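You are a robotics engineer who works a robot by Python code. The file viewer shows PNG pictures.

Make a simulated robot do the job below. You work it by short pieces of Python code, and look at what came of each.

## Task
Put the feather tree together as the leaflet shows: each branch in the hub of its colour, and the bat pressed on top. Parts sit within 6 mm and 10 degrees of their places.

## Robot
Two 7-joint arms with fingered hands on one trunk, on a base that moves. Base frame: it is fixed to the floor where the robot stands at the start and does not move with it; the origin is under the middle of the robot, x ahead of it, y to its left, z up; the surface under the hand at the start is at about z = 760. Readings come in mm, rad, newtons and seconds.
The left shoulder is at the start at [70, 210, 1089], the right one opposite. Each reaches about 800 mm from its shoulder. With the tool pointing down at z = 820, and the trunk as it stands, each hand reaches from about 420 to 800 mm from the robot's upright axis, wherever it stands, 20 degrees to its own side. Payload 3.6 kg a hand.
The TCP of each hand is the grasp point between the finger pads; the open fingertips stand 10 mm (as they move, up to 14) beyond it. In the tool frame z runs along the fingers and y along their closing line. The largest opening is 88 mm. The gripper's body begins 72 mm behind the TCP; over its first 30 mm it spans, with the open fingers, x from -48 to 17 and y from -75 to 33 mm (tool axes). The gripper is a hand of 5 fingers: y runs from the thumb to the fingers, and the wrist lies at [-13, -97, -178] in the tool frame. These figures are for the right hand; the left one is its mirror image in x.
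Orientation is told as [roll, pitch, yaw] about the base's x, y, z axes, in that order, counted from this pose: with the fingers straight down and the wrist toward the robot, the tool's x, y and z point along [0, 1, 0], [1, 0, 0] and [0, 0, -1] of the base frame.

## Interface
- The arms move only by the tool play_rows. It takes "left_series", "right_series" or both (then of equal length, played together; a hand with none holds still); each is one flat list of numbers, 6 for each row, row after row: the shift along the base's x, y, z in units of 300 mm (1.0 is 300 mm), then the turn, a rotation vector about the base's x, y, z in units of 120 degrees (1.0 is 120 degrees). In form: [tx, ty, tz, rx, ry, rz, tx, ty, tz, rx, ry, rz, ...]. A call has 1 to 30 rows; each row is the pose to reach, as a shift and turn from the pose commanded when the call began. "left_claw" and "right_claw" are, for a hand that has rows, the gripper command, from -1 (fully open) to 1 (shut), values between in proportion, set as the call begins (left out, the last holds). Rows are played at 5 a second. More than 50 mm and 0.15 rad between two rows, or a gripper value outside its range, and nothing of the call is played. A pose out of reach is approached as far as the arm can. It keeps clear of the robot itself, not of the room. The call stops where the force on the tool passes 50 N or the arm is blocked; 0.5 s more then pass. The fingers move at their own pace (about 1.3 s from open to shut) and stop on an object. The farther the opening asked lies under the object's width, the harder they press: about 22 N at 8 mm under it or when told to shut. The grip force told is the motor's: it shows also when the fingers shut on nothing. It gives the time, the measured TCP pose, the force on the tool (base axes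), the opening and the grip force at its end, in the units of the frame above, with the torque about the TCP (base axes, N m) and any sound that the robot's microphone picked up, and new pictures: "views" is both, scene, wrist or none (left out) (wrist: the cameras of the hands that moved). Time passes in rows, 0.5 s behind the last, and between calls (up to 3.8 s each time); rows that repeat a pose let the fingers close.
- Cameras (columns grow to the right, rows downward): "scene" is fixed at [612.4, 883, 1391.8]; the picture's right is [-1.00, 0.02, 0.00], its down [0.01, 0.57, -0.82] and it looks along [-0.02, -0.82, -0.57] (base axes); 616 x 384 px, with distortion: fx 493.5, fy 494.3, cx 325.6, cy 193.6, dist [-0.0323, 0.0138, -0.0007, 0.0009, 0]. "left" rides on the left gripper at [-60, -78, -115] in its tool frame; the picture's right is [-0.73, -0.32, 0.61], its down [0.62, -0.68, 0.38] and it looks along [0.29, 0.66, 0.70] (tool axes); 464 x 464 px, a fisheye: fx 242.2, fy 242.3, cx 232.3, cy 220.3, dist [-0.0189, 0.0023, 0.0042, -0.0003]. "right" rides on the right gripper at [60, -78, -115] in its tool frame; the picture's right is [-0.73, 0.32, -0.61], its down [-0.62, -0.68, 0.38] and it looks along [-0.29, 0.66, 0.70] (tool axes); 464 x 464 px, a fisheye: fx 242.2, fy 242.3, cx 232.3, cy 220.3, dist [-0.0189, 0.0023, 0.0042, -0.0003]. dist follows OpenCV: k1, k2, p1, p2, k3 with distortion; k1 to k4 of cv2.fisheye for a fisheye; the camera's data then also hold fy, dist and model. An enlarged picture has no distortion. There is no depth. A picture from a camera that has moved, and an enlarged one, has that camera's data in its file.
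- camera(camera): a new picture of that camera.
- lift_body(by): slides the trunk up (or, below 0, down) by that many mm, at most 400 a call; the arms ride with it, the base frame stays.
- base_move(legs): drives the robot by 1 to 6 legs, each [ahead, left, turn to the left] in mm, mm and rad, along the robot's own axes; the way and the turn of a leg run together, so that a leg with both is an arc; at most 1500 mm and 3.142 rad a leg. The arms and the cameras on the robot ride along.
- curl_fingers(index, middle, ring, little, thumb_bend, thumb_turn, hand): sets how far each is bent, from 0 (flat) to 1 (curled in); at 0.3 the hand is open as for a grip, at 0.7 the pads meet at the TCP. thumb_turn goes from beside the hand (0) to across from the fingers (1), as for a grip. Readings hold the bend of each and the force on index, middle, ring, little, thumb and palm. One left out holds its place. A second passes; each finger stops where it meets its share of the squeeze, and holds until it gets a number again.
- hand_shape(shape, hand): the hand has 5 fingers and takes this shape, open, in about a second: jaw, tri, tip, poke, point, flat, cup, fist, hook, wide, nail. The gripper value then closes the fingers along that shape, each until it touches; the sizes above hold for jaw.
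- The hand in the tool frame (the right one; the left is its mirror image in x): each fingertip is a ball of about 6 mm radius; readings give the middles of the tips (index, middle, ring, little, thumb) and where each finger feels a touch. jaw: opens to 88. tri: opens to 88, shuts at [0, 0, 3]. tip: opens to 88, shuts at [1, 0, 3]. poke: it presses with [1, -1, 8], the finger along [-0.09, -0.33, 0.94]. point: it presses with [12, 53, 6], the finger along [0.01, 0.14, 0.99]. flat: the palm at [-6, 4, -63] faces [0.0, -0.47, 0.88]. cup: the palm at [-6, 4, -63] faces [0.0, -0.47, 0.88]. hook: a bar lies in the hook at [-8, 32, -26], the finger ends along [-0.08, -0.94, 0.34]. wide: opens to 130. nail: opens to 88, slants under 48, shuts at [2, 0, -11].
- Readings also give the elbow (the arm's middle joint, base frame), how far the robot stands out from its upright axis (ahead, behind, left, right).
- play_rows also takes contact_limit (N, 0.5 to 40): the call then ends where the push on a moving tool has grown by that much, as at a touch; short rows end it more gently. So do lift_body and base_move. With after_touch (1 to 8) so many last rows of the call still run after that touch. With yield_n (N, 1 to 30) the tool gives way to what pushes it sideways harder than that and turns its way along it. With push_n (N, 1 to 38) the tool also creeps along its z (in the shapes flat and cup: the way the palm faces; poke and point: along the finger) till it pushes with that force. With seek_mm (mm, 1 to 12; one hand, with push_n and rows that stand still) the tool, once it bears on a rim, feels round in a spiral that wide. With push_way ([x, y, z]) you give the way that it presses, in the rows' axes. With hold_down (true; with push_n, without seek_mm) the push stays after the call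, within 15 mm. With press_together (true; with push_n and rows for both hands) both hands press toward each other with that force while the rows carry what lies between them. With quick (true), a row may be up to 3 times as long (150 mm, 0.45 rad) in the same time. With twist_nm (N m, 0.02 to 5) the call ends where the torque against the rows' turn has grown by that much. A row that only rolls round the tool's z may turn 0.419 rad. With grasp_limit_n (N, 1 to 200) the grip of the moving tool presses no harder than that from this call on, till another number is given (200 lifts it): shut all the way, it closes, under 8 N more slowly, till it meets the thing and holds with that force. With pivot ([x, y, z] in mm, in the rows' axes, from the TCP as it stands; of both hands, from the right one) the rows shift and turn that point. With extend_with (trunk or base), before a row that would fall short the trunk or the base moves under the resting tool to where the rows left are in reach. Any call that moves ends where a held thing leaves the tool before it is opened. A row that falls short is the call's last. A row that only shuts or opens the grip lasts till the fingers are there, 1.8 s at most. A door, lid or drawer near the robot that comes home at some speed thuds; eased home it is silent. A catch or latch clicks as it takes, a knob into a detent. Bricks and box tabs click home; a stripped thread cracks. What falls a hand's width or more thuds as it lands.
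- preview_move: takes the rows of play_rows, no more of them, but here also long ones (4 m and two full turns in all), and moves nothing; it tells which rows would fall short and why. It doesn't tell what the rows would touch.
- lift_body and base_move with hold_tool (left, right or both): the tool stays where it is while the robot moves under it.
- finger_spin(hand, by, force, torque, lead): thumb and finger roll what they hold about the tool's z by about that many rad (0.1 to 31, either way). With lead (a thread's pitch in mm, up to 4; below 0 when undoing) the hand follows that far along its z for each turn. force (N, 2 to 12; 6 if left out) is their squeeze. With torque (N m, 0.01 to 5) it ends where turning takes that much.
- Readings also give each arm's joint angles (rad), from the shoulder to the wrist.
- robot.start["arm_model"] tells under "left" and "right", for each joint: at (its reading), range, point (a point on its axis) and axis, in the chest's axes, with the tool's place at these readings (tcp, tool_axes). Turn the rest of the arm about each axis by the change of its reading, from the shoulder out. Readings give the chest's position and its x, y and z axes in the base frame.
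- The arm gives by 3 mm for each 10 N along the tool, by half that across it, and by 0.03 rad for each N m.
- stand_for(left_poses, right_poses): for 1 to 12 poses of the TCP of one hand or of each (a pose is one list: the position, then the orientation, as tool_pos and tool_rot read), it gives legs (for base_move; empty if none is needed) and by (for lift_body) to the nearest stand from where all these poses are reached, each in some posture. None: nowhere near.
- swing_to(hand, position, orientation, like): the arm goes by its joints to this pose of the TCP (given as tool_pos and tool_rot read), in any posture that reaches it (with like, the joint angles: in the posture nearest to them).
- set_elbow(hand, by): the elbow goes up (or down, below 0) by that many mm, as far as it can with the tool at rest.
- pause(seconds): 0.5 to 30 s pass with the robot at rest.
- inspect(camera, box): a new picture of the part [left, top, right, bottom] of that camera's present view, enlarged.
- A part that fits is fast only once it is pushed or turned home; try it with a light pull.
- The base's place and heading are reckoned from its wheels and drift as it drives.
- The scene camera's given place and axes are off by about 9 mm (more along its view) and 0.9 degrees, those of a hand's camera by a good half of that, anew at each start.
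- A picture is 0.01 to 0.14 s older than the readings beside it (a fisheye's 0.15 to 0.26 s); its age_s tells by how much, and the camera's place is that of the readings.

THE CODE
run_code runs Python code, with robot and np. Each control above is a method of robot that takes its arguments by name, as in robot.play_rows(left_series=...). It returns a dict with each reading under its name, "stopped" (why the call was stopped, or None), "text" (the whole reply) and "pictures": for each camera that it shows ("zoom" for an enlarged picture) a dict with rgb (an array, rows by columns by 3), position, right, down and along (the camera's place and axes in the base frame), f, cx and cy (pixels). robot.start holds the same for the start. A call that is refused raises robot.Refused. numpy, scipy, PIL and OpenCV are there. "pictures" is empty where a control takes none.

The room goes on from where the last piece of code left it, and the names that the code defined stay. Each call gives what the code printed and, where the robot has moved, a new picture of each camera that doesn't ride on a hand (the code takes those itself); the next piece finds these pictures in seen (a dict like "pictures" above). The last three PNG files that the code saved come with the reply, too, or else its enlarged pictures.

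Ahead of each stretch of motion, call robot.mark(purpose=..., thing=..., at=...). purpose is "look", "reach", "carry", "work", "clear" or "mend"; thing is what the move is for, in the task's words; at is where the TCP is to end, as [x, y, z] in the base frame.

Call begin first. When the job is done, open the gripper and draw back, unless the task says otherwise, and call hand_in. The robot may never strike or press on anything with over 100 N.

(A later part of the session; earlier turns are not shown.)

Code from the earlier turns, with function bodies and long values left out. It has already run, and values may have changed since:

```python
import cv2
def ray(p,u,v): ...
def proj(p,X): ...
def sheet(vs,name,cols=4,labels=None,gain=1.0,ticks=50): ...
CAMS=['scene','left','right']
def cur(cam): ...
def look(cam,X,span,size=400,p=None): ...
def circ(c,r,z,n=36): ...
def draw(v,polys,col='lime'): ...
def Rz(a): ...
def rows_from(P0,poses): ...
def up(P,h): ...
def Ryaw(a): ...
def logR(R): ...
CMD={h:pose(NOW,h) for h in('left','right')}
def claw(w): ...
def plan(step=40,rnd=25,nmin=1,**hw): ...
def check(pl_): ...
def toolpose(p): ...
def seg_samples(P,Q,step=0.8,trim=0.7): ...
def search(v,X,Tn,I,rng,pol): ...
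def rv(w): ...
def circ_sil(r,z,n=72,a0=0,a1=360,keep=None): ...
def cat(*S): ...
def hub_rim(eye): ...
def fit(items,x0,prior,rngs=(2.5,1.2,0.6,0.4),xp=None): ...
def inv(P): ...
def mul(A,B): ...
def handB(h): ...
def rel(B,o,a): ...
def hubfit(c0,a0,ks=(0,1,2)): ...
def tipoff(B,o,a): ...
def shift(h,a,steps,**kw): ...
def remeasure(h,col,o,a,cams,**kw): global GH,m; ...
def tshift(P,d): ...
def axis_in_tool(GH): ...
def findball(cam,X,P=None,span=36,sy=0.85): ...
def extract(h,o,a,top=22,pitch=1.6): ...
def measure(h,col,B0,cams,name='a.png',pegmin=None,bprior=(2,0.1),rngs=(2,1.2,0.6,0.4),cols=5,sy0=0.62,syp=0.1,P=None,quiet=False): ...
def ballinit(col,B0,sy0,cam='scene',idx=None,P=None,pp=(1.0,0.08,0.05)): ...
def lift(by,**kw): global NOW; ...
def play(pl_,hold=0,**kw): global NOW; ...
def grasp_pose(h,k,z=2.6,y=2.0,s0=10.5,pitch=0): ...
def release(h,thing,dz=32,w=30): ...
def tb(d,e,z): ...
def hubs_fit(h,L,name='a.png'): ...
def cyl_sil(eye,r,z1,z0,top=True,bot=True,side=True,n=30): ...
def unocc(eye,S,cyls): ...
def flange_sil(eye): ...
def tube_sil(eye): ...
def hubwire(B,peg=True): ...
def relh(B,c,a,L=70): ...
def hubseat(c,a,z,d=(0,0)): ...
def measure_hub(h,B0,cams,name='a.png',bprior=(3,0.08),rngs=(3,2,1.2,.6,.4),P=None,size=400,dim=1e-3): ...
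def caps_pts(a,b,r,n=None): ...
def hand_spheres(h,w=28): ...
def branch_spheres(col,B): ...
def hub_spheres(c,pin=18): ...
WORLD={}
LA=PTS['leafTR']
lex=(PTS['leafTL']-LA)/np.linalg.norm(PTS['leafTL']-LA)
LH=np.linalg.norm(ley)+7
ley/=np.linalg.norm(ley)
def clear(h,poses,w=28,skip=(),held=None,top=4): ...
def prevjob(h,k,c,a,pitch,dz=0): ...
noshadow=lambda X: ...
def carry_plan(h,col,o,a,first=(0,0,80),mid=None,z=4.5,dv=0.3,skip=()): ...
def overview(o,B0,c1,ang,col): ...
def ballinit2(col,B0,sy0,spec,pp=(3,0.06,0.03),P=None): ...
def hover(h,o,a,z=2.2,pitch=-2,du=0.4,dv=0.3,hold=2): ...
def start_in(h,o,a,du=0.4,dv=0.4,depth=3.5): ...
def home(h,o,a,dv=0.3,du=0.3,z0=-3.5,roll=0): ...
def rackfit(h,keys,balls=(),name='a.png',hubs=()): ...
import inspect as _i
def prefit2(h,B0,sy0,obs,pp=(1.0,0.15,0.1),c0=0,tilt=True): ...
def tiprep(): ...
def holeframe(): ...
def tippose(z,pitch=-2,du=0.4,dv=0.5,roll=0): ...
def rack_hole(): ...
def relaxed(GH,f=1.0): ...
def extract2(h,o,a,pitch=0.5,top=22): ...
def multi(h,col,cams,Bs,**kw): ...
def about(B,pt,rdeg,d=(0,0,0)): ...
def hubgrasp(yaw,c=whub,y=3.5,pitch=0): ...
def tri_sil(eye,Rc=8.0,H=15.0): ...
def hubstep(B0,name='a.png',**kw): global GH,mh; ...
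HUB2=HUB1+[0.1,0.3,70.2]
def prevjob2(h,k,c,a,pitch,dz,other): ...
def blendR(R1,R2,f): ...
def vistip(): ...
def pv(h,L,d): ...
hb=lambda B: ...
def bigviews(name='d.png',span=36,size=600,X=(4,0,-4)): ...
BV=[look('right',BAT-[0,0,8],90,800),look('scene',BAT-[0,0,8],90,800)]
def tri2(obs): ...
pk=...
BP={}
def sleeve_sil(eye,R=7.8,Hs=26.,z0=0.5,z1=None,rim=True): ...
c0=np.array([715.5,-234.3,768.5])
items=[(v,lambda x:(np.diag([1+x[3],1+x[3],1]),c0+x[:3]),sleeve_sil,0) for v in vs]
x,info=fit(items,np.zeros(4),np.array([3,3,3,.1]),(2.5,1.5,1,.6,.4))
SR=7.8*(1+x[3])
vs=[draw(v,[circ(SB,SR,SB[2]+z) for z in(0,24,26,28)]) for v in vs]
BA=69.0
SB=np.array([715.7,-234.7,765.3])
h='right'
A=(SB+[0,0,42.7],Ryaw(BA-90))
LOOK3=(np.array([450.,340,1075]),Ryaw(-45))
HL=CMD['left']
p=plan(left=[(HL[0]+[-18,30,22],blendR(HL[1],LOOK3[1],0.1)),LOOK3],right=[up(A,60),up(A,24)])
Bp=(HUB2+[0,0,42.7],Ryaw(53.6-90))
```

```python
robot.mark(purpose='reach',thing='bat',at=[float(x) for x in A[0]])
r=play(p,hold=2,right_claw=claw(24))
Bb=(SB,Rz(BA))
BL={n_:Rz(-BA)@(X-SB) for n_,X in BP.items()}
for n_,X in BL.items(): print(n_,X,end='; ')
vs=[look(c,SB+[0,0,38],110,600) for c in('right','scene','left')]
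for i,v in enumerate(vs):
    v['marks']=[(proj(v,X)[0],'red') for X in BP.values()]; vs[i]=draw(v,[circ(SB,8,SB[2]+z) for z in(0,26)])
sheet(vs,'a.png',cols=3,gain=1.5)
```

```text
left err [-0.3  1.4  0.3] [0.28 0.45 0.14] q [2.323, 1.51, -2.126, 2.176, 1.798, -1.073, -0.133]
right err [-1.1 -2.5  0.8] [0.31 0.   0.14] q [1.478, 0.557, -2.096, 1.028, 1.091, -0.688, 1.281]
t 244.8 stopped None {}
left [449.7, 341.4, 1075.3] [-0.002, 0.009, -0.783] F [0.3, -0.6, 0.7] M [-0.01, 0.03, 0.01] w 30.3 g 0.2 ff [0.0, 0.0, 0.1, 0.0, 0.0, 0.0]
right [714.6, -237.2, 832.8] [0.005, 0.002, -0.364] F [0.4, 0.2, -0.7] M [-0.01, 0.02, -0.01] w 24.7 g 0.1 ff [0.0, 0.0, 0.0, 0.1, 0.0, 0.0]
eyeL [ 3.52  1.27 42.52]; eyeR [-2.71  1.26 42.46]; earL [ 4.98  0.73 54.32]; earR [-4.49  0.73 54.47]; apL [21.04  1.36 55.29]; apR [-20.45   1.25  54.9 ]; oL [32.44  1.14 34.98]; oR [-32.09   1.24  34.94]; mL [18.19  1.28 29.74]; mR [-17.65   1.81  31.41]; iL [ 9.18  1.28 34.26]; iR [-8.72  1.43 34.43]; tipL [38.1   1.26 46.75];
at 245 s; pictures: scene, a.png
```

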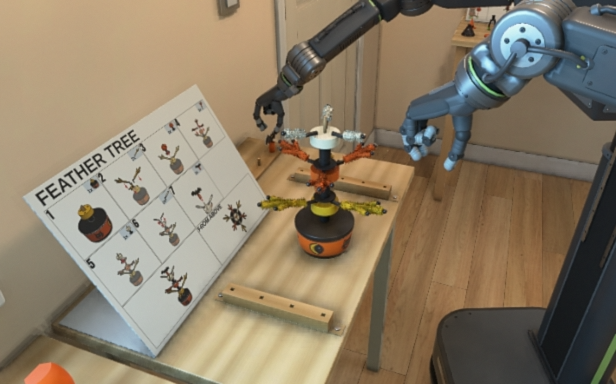

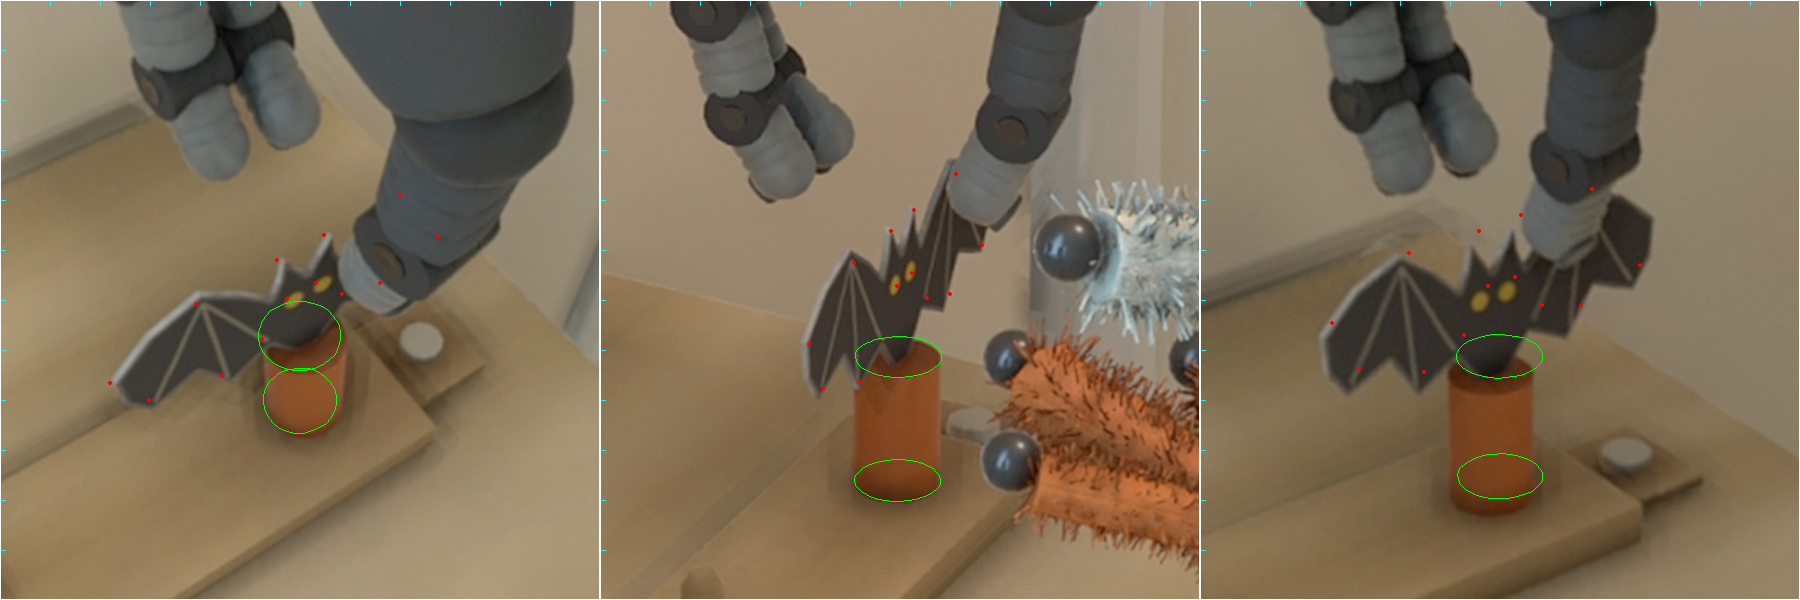

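```python
def onplane(v,uv,y=1.25):
    o_,d=ray(v,*uv); ol=Rz(-BA)@(o_-SB); dl=Rz(-BA)@d; return ol+dl*(y-ol[1])/dl[1]
OUT=np.array([onplane(BV[0],uv) for uv in[(362,381),(253,386),(172,446),(120,510),(137,537),(172,540),(247,482),(292,492),(357,436)]]); print(OUT)
def bat_sil(eye,sides=(1,-1)):
    S=[]
    for sg in sides:
        P=OUT*[sg,1,1]
        for i in range(len(P)-1):
            x,t=seg_samples(P[i],P[i+1],1.2,1.0); S.append((x,t,np.tile(np.array([sg*21,1.25,45.]),(len(x),1))))
    return cat(*S)
def eye_sil(eye,sides=(1,-1)):
    S=[]
    for sg in sides:
        X,Tn,I=circ_sil(1.85,0,14); f=lambda Z:Z[:,[0,2,1]]; c=np.array([sg*3.1,1.3,42.5]); S.append((f(X)+c,f(Tn),np.tile(c,(len(X),1))))
    return cat(*S)
def pin_sil(eye,z0=1,z1=25): return sleeve_sil(eye,R=3.0,z0=z0,z1=z1,rim=False)
def measure_bat(B0,cams,name='a.png',bprior=(2,0.06),rngs=(2.5,1.5,1,.6,.4),size=400):
    names=list(cams); P={c:cur(c) for c in names}; items=[];vs=[];lb=[]; N=8
    piv={c:(toolpose(P[c])[0] if c!='scene' else np.array(B0[0])) for c in names}
    def ctf(x,c):
        i=N+6*names.index(c); Q=rv(x[i+3:i+6]); return Q,piv[c]-Q@piv[c]+x[i:i+3]
    def btf(x): Q=rv(x[3:6]); g=B0[0]+B0[1]@[0,0,30]; return Q@B0[1],g+Q@(B0[0]-g)+x[:3]
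    comp=lambda a,b:(a[0]@b[0],a[0]@b[1]+a[1])
    for c,s in cams.items():
        def add(X,span,sils,label):
            try: v=look(c,X,span,size,P[c])
            except Exception as e: print(c,label,e); return
            vs.append(v); lb.append(c+' '+label)
            for tf,sil,pol in sils: items.append((v,tf,sil,pol))
        tfb=lambda x,c=c:comp(ctf(x,c),btf(x))
        if s.get('sleeve',True): add(B0[0]+B0[1]@[0,0,12],42,[(tfb,lambda e:sleeve_sil(e,R=8.0,z1=21),0)],'sleeve')
        if s.get('wings'): add(B0[0]+B0[1]@[0,0,43],88,[(tfb,lambda e,s=s:bat_sil(e,s['wings']),1)]+([(tfb,lambda e,s=s:eye_sil(e,s['eyes']),-1)] if s.get('eyes') else []),'wings')
        if 'pin' in s:
            tf=lambda x,c=c:comp(ctf(x,c),(rv([x[6],x[7],0]),HUB2)); add(HUB2+[0,0,2],72,[(tf,hub_rim,0)]+([(tf,lambda e,s=s:pin_sil(e,*s['pin']),0)] if s['pin'] else []),'hub')
    prior=np.array([bprior[0]]*3+[bprior[1]]*3+[.02,.02]+sum([[2.]*3+[.002]*3 if c!='scene' else [0.5,0.5,0.3]+[.0002]*3 for c in names],[]))
    x,info=fit(items,np.zeros(len(prior)),prior,rngs); Rb,tb_=btf(x); out=dict(B=(tb_,Rb),info=info,tilt=x[6:8])
    for c in names:
        Q,t=ctf(x,c); i=N+6*names.index(c); out['ctf',c]=(Q,t); print(c,'cam err',x[i:i+3])
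        if c!='scene': TP=toolpose(P[c]); out[c]=(Q.T@(TP[0]-t),Q.T@TP[1])
    if name: sheet(vs,name,cols=min(len(vs),4),labels=lb,gain=1.5)
    print(info,'change',x[:3],np.degrees(x[3:6]),'hub tilt',np.degrees(x[6:8])); return out
mb=measure_bat(Bb,dict(right=dict(wings=(1,),eyes=(1,-1)),scene=dict(wings=(1,),eyes=(1,-1))),bprior=(.3,.01))
T_=mul(inv(mb['B']),mb['right']); print('hand in bat frame',T_[0],np.degrees(logR(mb['right'][1]@A[1].T)))
```

```text
[[ 7.9   1.25 44.38]
 [20.9   1.25 56.48]
 [30.8   1.25 53.58]
 [37.87  1.25 46.37]
 [36.83  1.25 38.26]
 [33.05  1.25 32.86]
 [23.11  1.25 36.34]
 [17.75  1.25 27.6 ]
 [ 8.83  1.25 32.15]]
right cam err [-1.48  0.24  0.71]
scene cam err [ 0.43  0.13 -0.03]
{'n': 303, 'inl': 0.71, 'med': 0.095} change [ 0.12  0.05 -0.02] [0.92 0.88 0.26] hub tilt [-0. -0.]
hand in bat frame [-2.65 -1.07 64.96] [ 0.17 -0.02  0.22]
at 245 s; pictures: a.png
```

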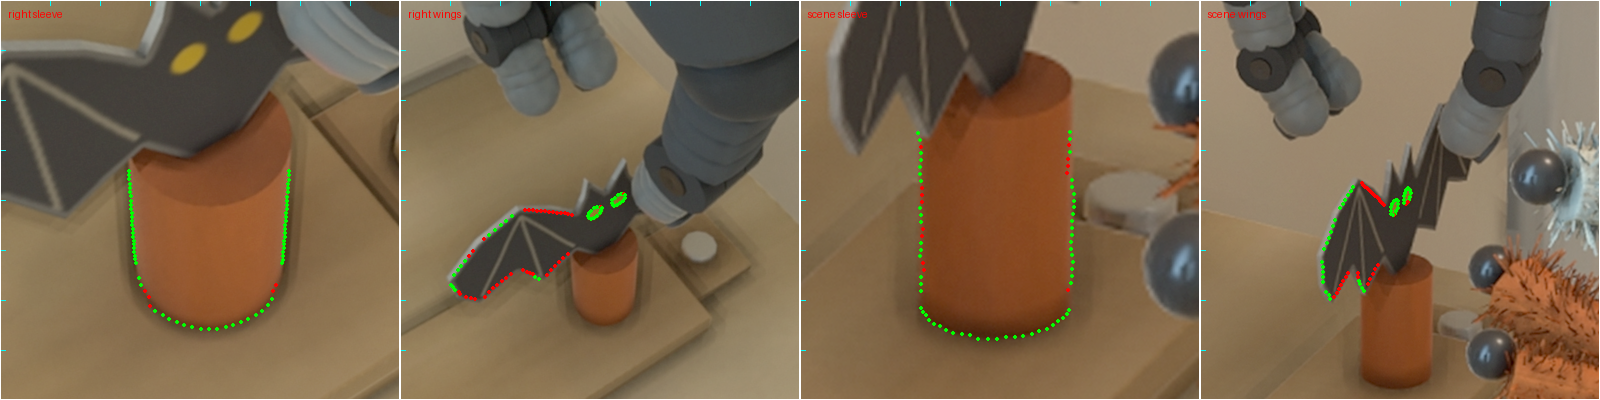

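```python
def bat_sil(eye,sides=(1,-1)):
    S=[]
    for sg in sides:
        P=OUT*[sg,1,1]
        for i in(1,2,3):
            x,t=seg_samples(P[i],P[i+1],1.2,1.0); S.append((x,t,np.tile(np.array([sg*21,1.25,45.]),(len(x),1))))
    return cat(*S)
mb=measure_bat(Bb,dict(right=dict(wings=(1,),eyes=(1,-1)),scene=dict(wings=(1,),eyes=(1,-1))),bprior=(.3,.005),name=None)
CMD[h]=mb['right']; print(Rz(-BA)@(CMD[h][0]-SB))
p=plan(step=10,right=[(A[0]+[0,0,15],A[1]),A]); r=play(p,hold=2)
mb=measure_bat(Bb,dict(right=dict(wings=(1,)),scene=dict(wings=(1,))),bprior=(.3,.005),name='a.png'); print('hand in bat frame',Rz(-BA)@(mb['right'][0]-SB))
sheet([look(c,SB+[0,0,40],70,600) for c in('right','scene','left')],'b.png',cols=3,gain=1.5)
```

```text
right cam err [-1.74  0.66  1.43]
scene cam err [ 0.44  0.22 -0.05]
{'n': 234, 'inl': 0.82, 'med': 0.062} change [ 0.12  0.09 -0.02] [0.46 0.72 0.17] hub tilt [-0.  0.]
[-3.19 -2.28 64.17]
right err [-1.6  2.   3.5] [-0.16  0.06 -0.43] q [1.429, 0.522, -2.091, 0.976, 1.061, -0.675, 1.312]
t 246.1 stopped None {}
right [714.1, -232.7, 811.5] [-0.003, 0.0, -0.374] F [0.4, 1.0, -0.4] M [0.01, 0.02, -0.01] w 24.7 g 0.1 ff [0.1, 0.0, 0.0, 0.0, 0.1, 0.0]
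right cam err [-0.62  2.08  3.06]
scene cam err [ 0.26  0.19 -0.09]
{'n': 175, 'inl': 0.84, 'med': 0.085} change [ 0.08  0.12 -0.02] [ 0.54  0.36 -0.31] hub tilt [-0.  0.]
hand in bat frame [-0.62  0.02 43.79]
at 246 s; pictures: scene, a.png, b.png
```

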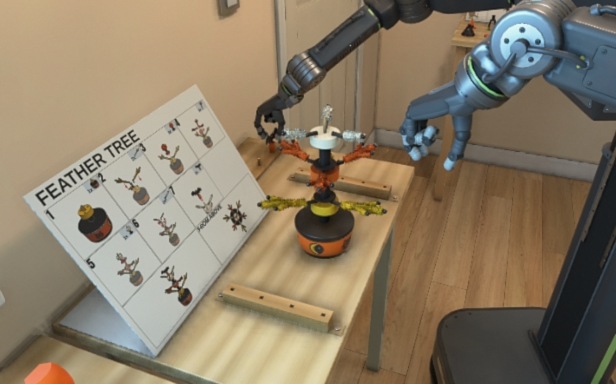

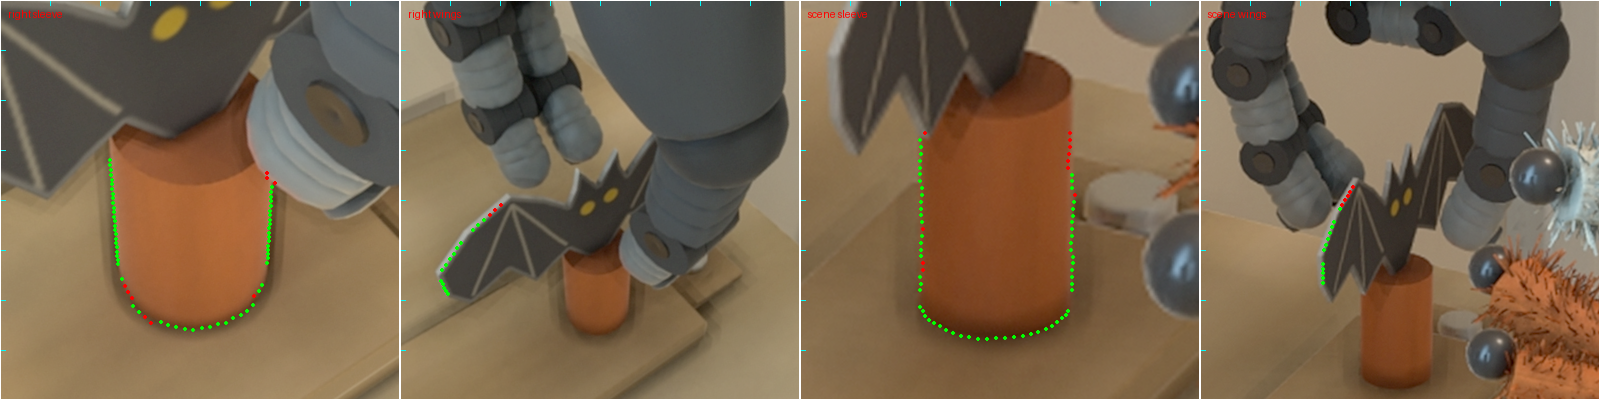

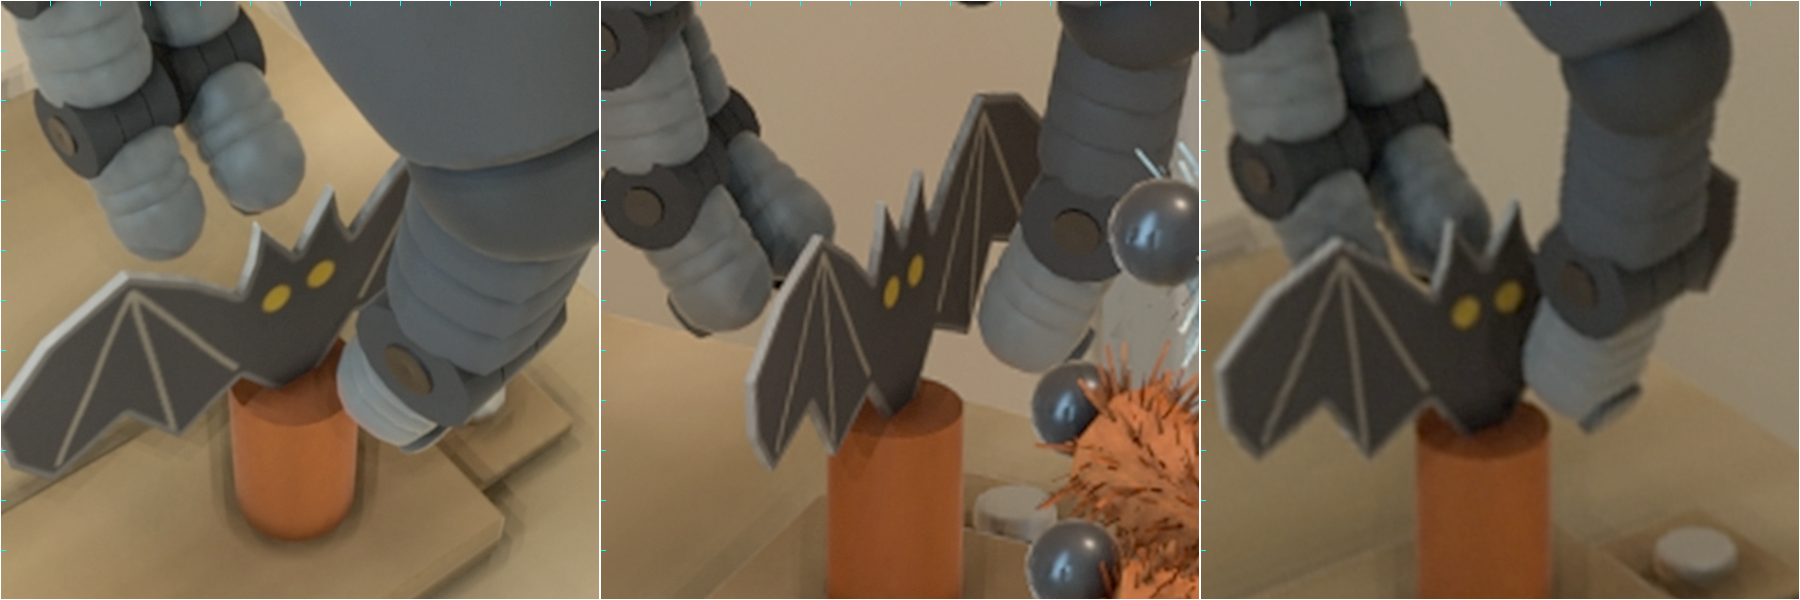

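```python
CMD[h]=mb['right']; H=CMD[h]
r=play({h:[(H[0]+Rz(BA)@[0.6,0,-2.2],H[1])]},hold=4,right_claw=1,grasp_limit_n=16); print(r['right_fingertips'],r['right_touch'])
camsB=dict(right=dict(wings=(1,)),scene=dict(wings=(1,)))
mb=measure_bat(Bb,camsB,bprior=(1,.04),name='a.png'); print('bat',Rz(-BA)@(mb['B'][0]-SB),np.degrees(logR(Rz(-BA)@mb['B'][1])),'hand in bat',mul(inv(mb['B']),mb['right'])[0])
sheet([look(c,SB+[0,0,34],80,600) for c in('right','scene','left')],'b.png',cols=3,gain=1.5)
```

```text
right err [-0.67  1.41  2.01] [ 0.24  0.08 -0.16] q [1.422, 0.517, -2.089, 0.963, 1.063, -0.67, 1.309]
t 247.7 stopped None {}
right [715.0, -233.3, 808.9] [-0.003, 0.0, -0.374] F [-0.3, 0.6, -0.2] M [0.01, -0.01, 0.0] w 1.4 g 16.2 ff [8.1, 6.4, 0.1, 0.1, 14.3, 0.0]
[[6.3, 3.1, 3.5], [-10.2, 2.2, 1.5], [-21.3, -5.8, -49.1], [-30.8, -7.1, -54.0], [-0.2, -6.1, 1.9]] [[6.7, 0.0, 2.8], [-10.2, -0.8, 1.9], None, None, [-0.2, -2.6, 1.9]]
right cam err [-0.67  1.19  1.36]
scene cam err [ 0.02 -0.05  0.04]
{'n': 178, 'inl': 0.8, 'med': 0.065} change [-0.07  0.11  0.81] [ 1.99  1.26 -3.81] hub tilt [0. 0.]
bat [0.84 1.07 0.84] [ 1.89 -1.4  -3.81] hand in bat [ 0.32 -0.24 40.38]
at 248 s; pictures: scene, a.png, b.png
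```

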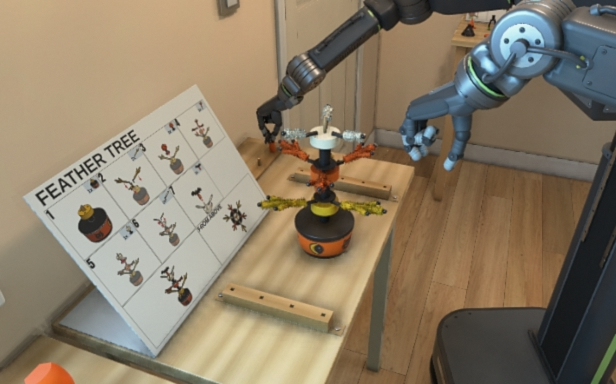

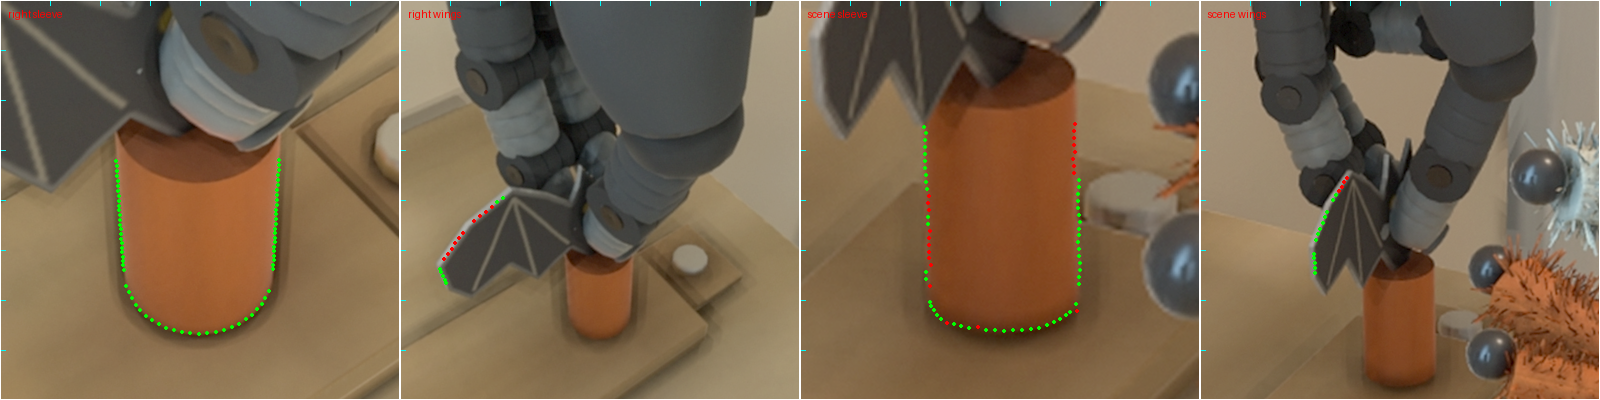

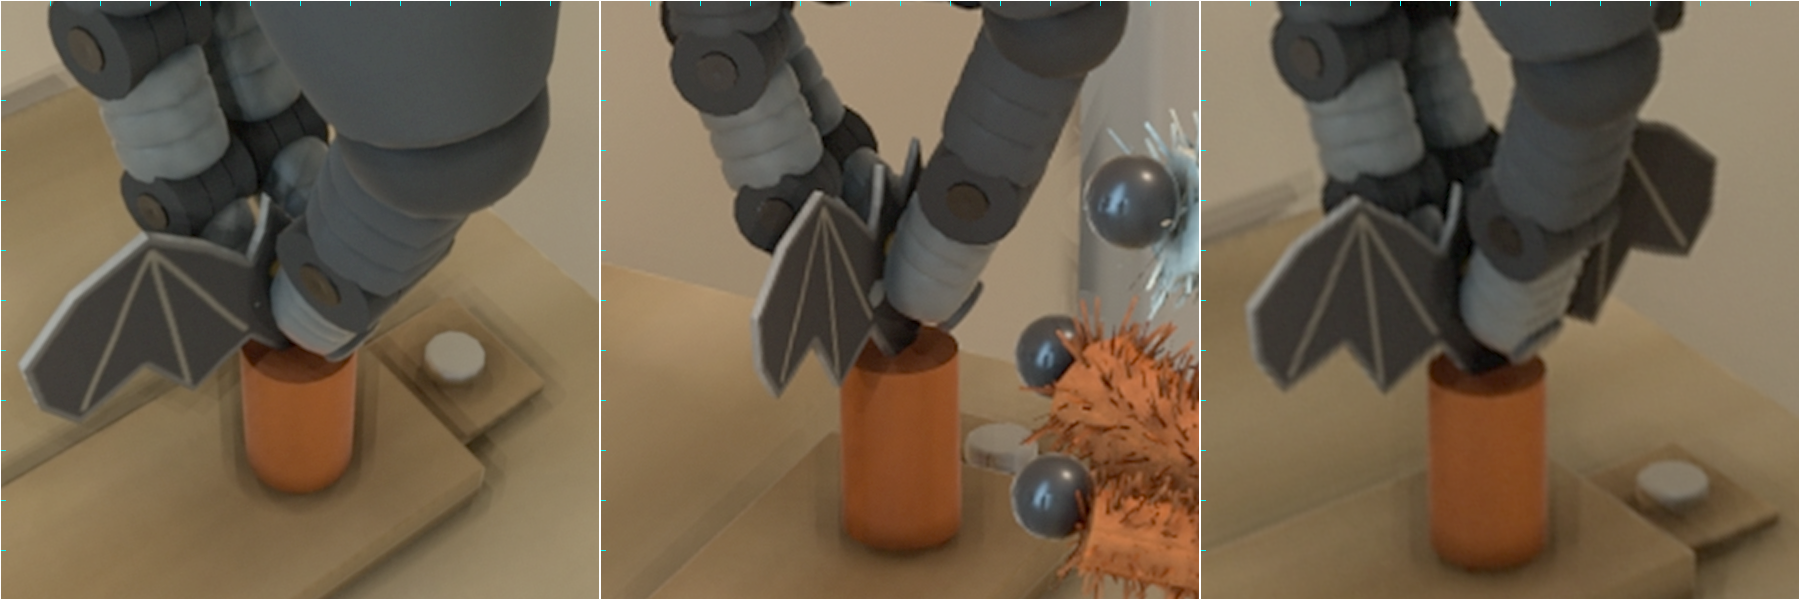

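```python
CMD[h]=mb['right']; GH=mul(inv(mb['B']),mb['right']); BT=53.6
robot.mark(purpose='carry',thing='bat',at=[float(x) for x in mul((HUB2+[0,0,5],Rz(BT)),GH)[0]])
U=mul((SB+Rz(BA)@[0.3,0.4,1.5],Rz(BA-3.8)@rv(np.radians([0.6,-0.4,0]))),GH); print(U[0]-CMD[h][0],np.degrees(logR(U[1]@CMD[h][1].T)))
r=play({h:[U,up(U,4),up(U,10),up(U,17),up(U,24),up(U,30)]},contact_limit=6); print(r['right_fingertips'],r['right_touch']); del WORLD['bat']
mb=measure_bat(handB(h),camsB,bprior=(1.5,.05),name='a.png'); print('bat',Rz(-BA)@(mb['B'][0]-SB),np.degrees(logR(Rz(-BA)@mb['B'][1])))
G2=mul(inv(mb['B']),mb['right']); print('slip',G2[0]-GH[0],np.degrees(logR(G2[1]@GH[1].T)))
sheet([look(c,SB+[0,0,45],110,600) for c in('right','scene','left')],'b.png',cols=3,gain=1.5)
```

```text
[-0.15  0.25  0.7 ] [-1.41 -0.82  0.01]
right err [-2.95  3.53  2.13] [ 0.4  -0.18 -0.09] q [1.517, 0.555, -2.135, 1.086, 1.037, -0.723, 1.37]
t 249.7 stopped None {}
right [713.1, -231.0, 839.3] [-0.016, -0.023, -0.372] F [0.2, 0.4, 0.9] M [0.0, 0.0, 0.0] w 0.0 g 15.9 ff [7.8, 6.8, 0.1, 0.0, 14.8, 0.0]
[[5.6, 3.4, 3.0], [-8.4, 3.3, 2.4], [-20.7, -4.2, -54.7], [-31.3, -4.8, -58.9], [-1.1, -5.3, 2.4]] [[5.2, -0.1, 3.6], [-7.7, -0.6, 1.6], None, None, [-1.2, -3.4, 2.1]]
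right cam err [-2.22  0.61  3.08]
scene cam err [-0.02  0.02 -0.09]
{'n': 178, 'inl': 0.82, 'med': 0.082} change [-1.42  0.53 -0.54] [0.86 4.41 1.05] hub tilt [ 0. -0.]
bat [-0.15  4.23 31.07] [ 4.99  0.51 -2.77]
slip [ 0.81  0.63 -0.39] [-4.42 -1.44 -1.02]
at 250 s; pictures: scene, a.png, b.png
```

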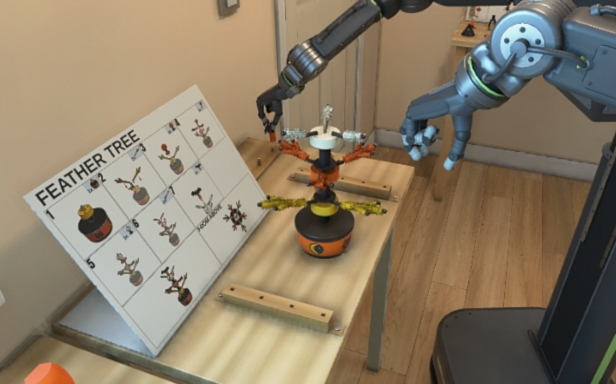

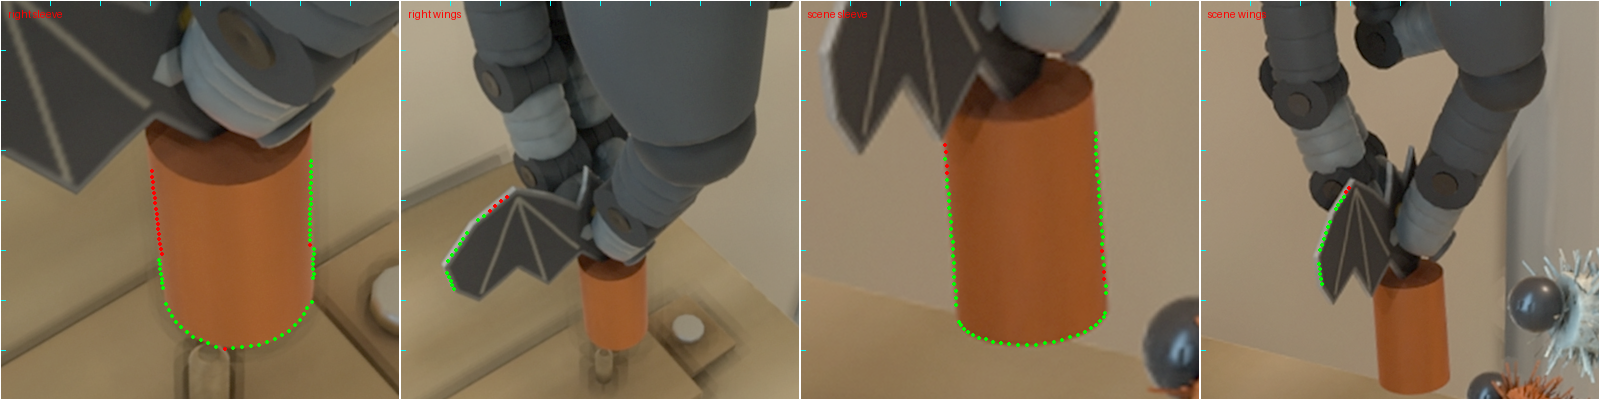

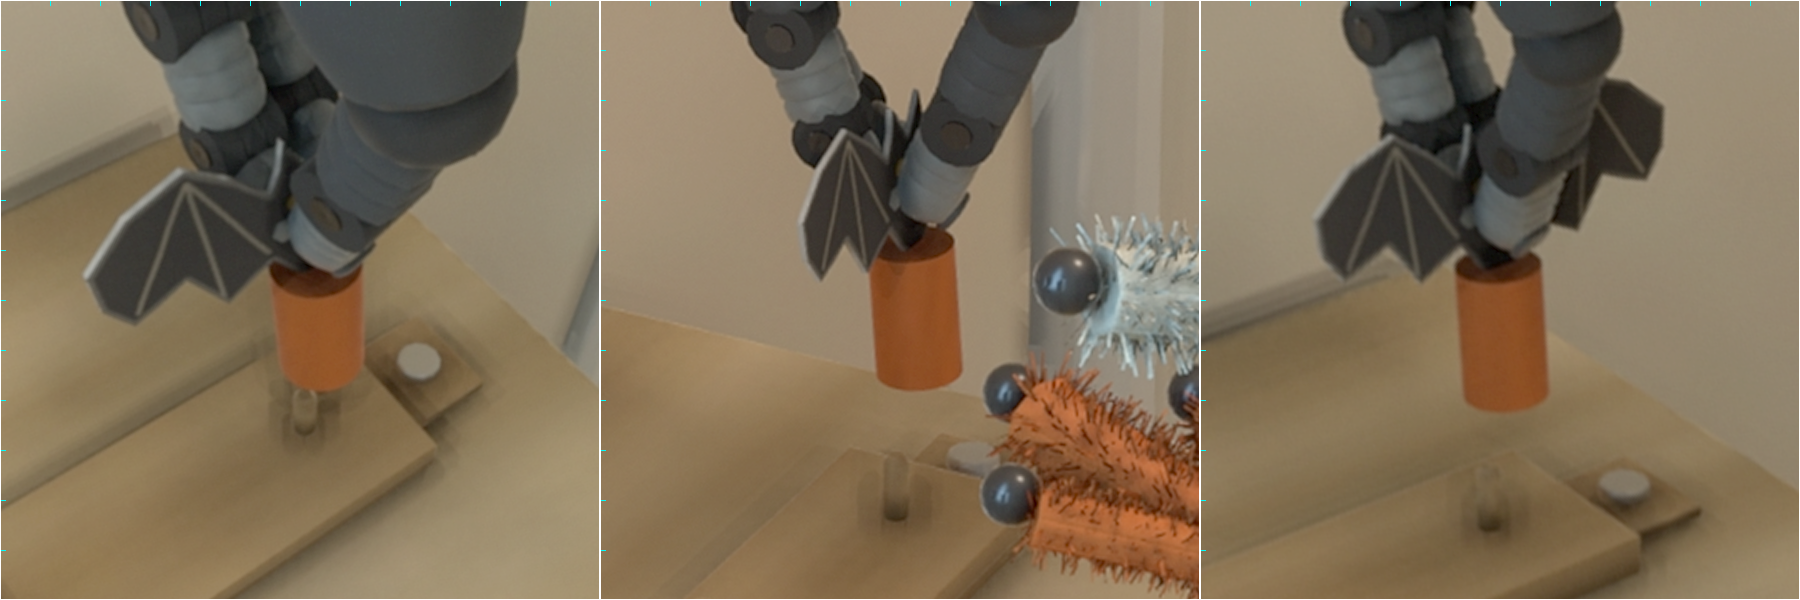

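```python
CMD[h]=mb['right']; GH=G2; H=CMD[h]
def bat_spheres(B):
    S=np.array(caps_pts((0,0,6),(0,0,22),9)+caps_pts((-30,0,45),(30,0,45),12)); S[:,:3]=B[0]+S[:,:3]@B[1].T; return S
def batseat(z,d=(0,0)): return mul((HUB2+[d[0],d[1],z],Rz(BT)),GH)
Ht=batseat(38)
w=[(H[0]+[-8,20,170],blendR(H[1],Ht[1],0.3)),(Ht[0]+[35,-80,28],blendR(H[1],Ht[1],0.9)),(Ht[0]+[2,-5,14],Ht[1]),Ht]
p=plan(step=42,right=w); check({h:p[h]+[batseat(20),batseat(0),batseat(-6)]}); print(clear(h,p[h],w=2,held=bat_spheres,top=5))
```

```text
{'right': 21} ['every row is in reach']
[(('held', 'hub2'), 4, 17), (('held', 'W1'), 31, 17), (('held', 'W2'), 31, 17), (('held', 'W0'), 31, 17), (('thumb', 'hub2'), 38, 17)]
at 250 s; pictures: scene
```

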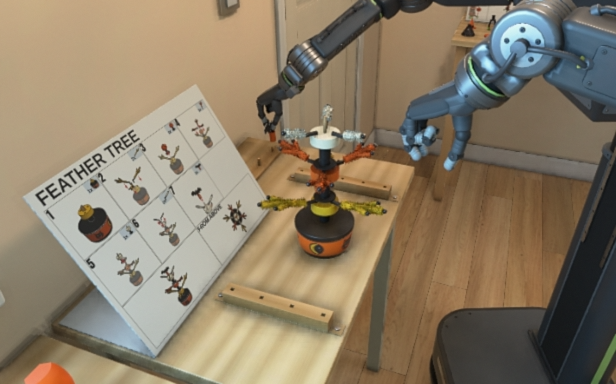

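```python
r=play(p,hold=3); print(r['right_fingertips'],r['right_touch'])
B0=handB(h)
def sleevewire(B): return [B[0]+circ(np.zeros(3),8,z)@B[1].T for z in(0,26)]+[B[0]+(OUT*[s,1,1])@B[1].T for s in(1,-1)]
vs=[draw(look(c,HUB2+[0,0,45],130,600),sleevewire(B0)+[circ(HUB2,26,HUB2[2]),circ(HUB2,3,HUB2[2]+26)]) for c in CAMS]; sheet(vs,'b.png',cols=3,gain=1.4)
```

```text
right err [0.7  3.35 5.89] [-0.04  0.03 -0.07] q [2.171, -0.243, -2.145, 1.262, 1.662, -1.419, 1.95]
t 254.3 stopped None {}
right [589.0, 137.3, 1088.7] [-0.011, -0.111, -0.593] F [-0.5, -0.2, -0.6] M [0.03, 0.03, -0.01] w 0.0 g 16.6 ff [7.5, 7.0, 0.0, 0.1, 14.4, 0.0]
[[5.6, 3.4, 3.0], [-8.4, 3.3, 2.4], [-20.7, -4.2, -54.7], [-31.3, -4.8, -58.9], [-1.1, -5.3, 2.4]] [[5.4, -0.2, 2.0], [-8.9, -0.7, 1.9], None, None, [-0.3, -4.0, 1.8]]
at 254 s; pictures: scene, b.png
```

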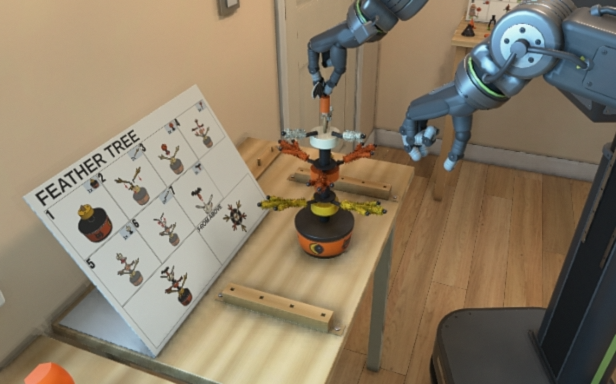

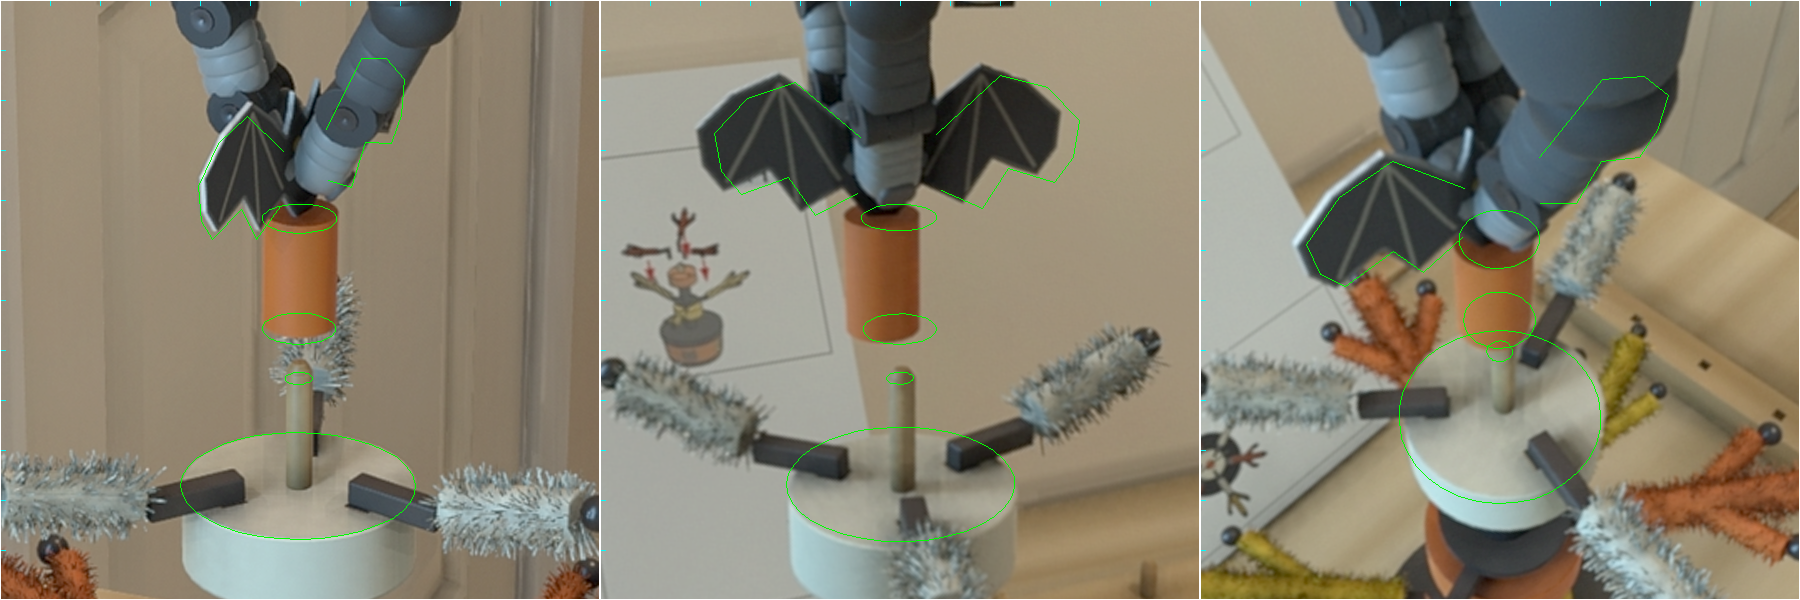

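```python
camsP=dict(right=dict(wings=(1,),pin=(1,12)),left=dict(wings=(1,-1),pin=(1,25)),scene=dict(wings=(1,),pin=(1,13)))
def batstep(B0,name='a.png',**kw):
    global mb,GH
    mb=measure_bat(B0,camsP,name=name,size=330,**kw); Q=rv([*mb['tilt'],0]); B=mb['B']
    print('sleeve mouth vs pin axis',Q.T@(B[0]-HUB2),'rot',np.degrees(logR(Q.T@B[1]@Rz(BT).T)))
    G2=mul(inv(B),mb['right']); print('slip',G2[0]-GH[0],np.degrees(logR(G2[1]@GH[1].T)),'hand-cmd',mb['right'][0]-CMD['right'][0]); GH=G2; CMD['right']=mb['right']
batstep((B0[0]+[-0.2,4.8,3.8],B0[1]))
```

```text
right cam err [-0.73 -1.15  1.08]
left cam err [ 0.09 -0.63 -2.07]
scene cam err [-0.22  0.21  0.19]
{'n': 677, 'inl': 0.79, 'med': 0.081} change [0.54 0.31 0.03] [0.47 0.3  2.9 ] hub tilt [-0.47 -0.1 ]
sleeve mouth vs pin axis [ 0.25  5.01 41.87] rot [0.94 0.39 2.9 ]
slip [-0.29 -0.82 -1.59] [-0.45  0.45 -2.93] hand-cmd [0.85 4.36 2.24]
at 254 s; pictures: a.png
```

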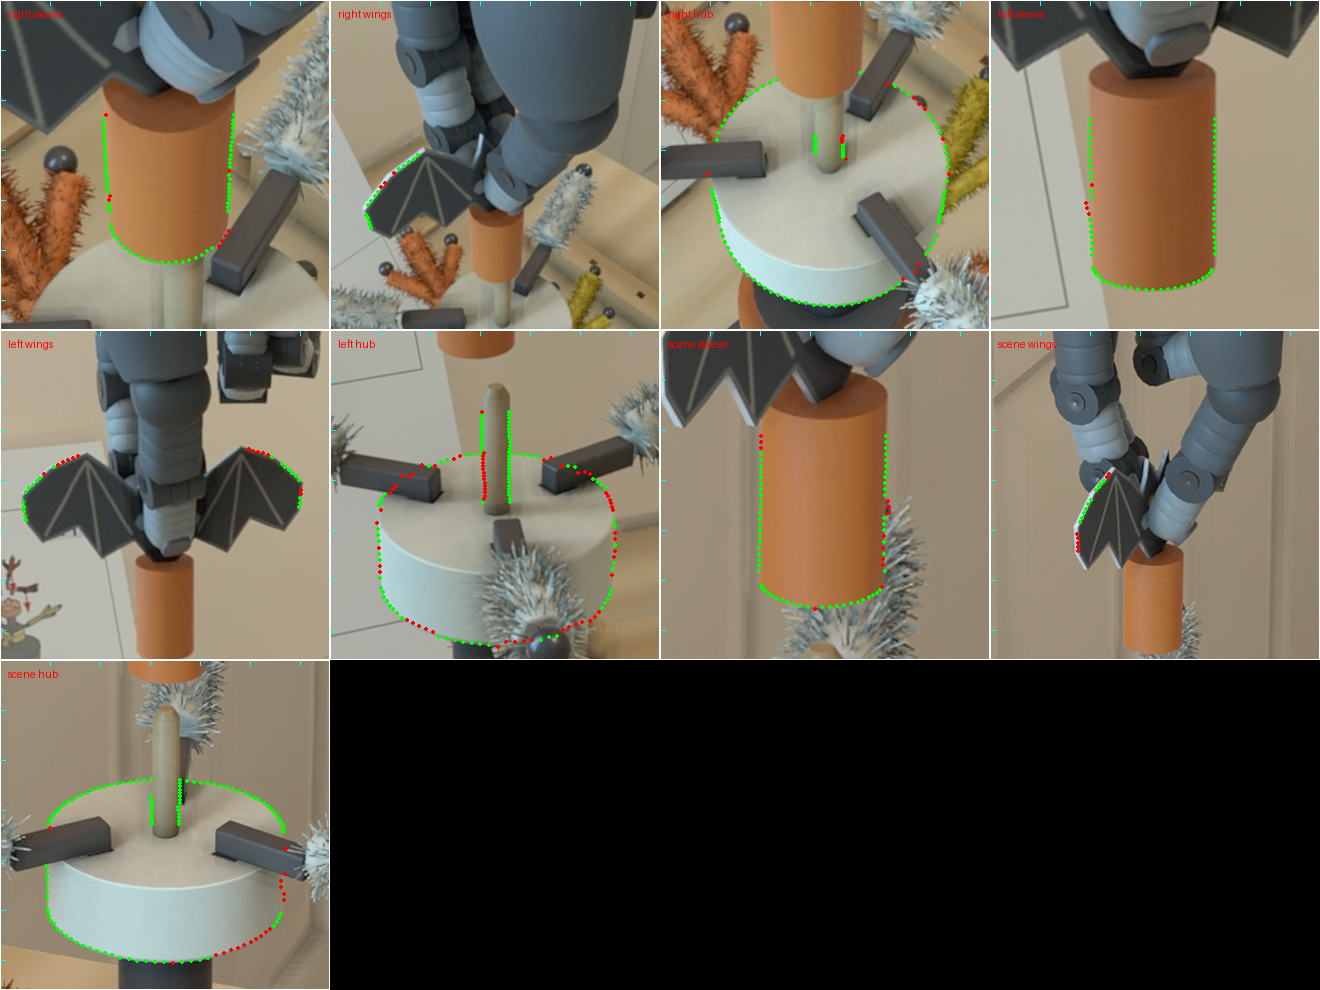

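```python
def rectify(cam,u0,v0,span,size=600):
    X=LA+u0*lex+v0*ley; v=look(cam,X,span*1.35,900)
    uu,vv=np.meshgrid(np.linspace(-span/2,span/2,size),np.linspace(span/2,-span/2,size))
    q=proj(v,(X+uu.reshape(-1,1)*lex+vv.reshape(-1,1)*ley)).reshape(size,size,2).astype(np.float32)
    return dict(rgb=cv2.remap(v['rgb'],q[...,0],q[...,1],cv2.INTER_CUBIC))
print(LA,lex,ley,LH)
sheet([rectify('scene',211,150,440,900)],'a.png',cols=1,gain=1.2)
```

```text
[ 839.86  -41.97 1024.26] [ 0.36  0.93 -0.  ] [-0.47  0.18 -0.86] 300.5864518375777
at 254 s; pictures: a.png
```

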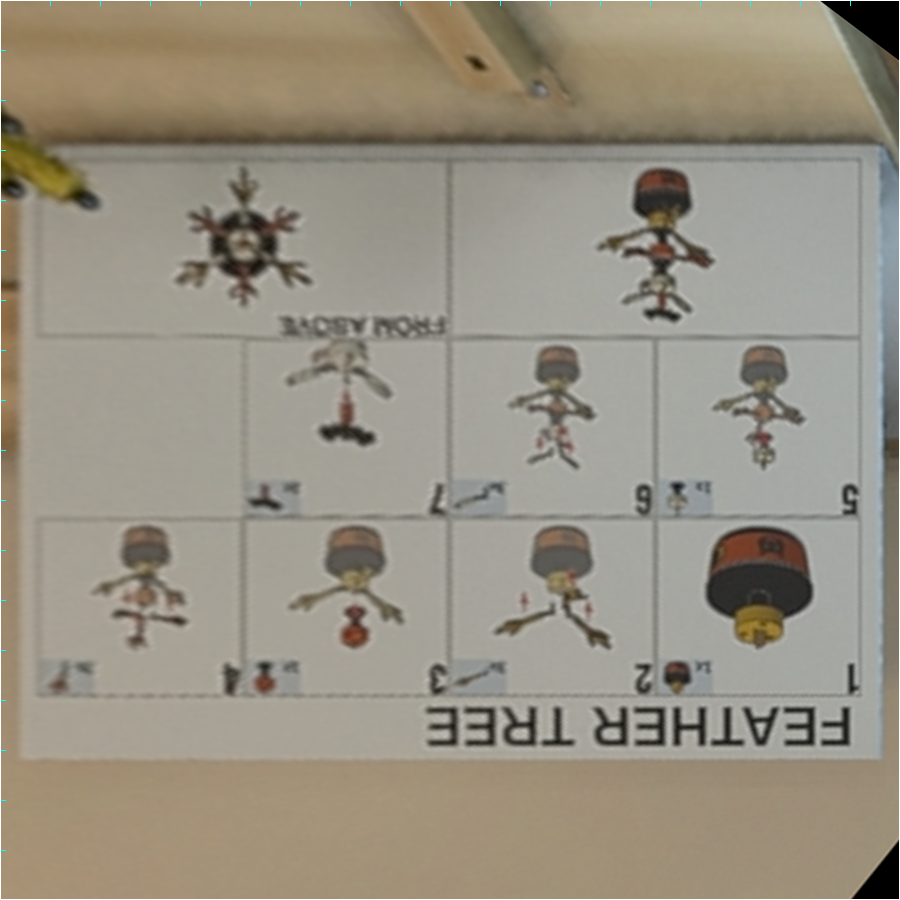

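```python
vs=[]
for cam,u,v_,s in[('left',110,251,80),('scene',110,251,80),('left',314,250,90),('left',160,178,70)]:
    try: vs.append(dict(rgb=np.ascontiguousarray(rectify(cam,u,v_,s,500)['rgb'][::-1,::-1])))
    except Exception as e: print(cam,e)
vs+=[look(c,[587,132,800],150,500) for c in('left','scene')]
sheet(vs,'a.png',cols=3,gain=1.3)
```

```text
at 254 s; pictures: a.png
```

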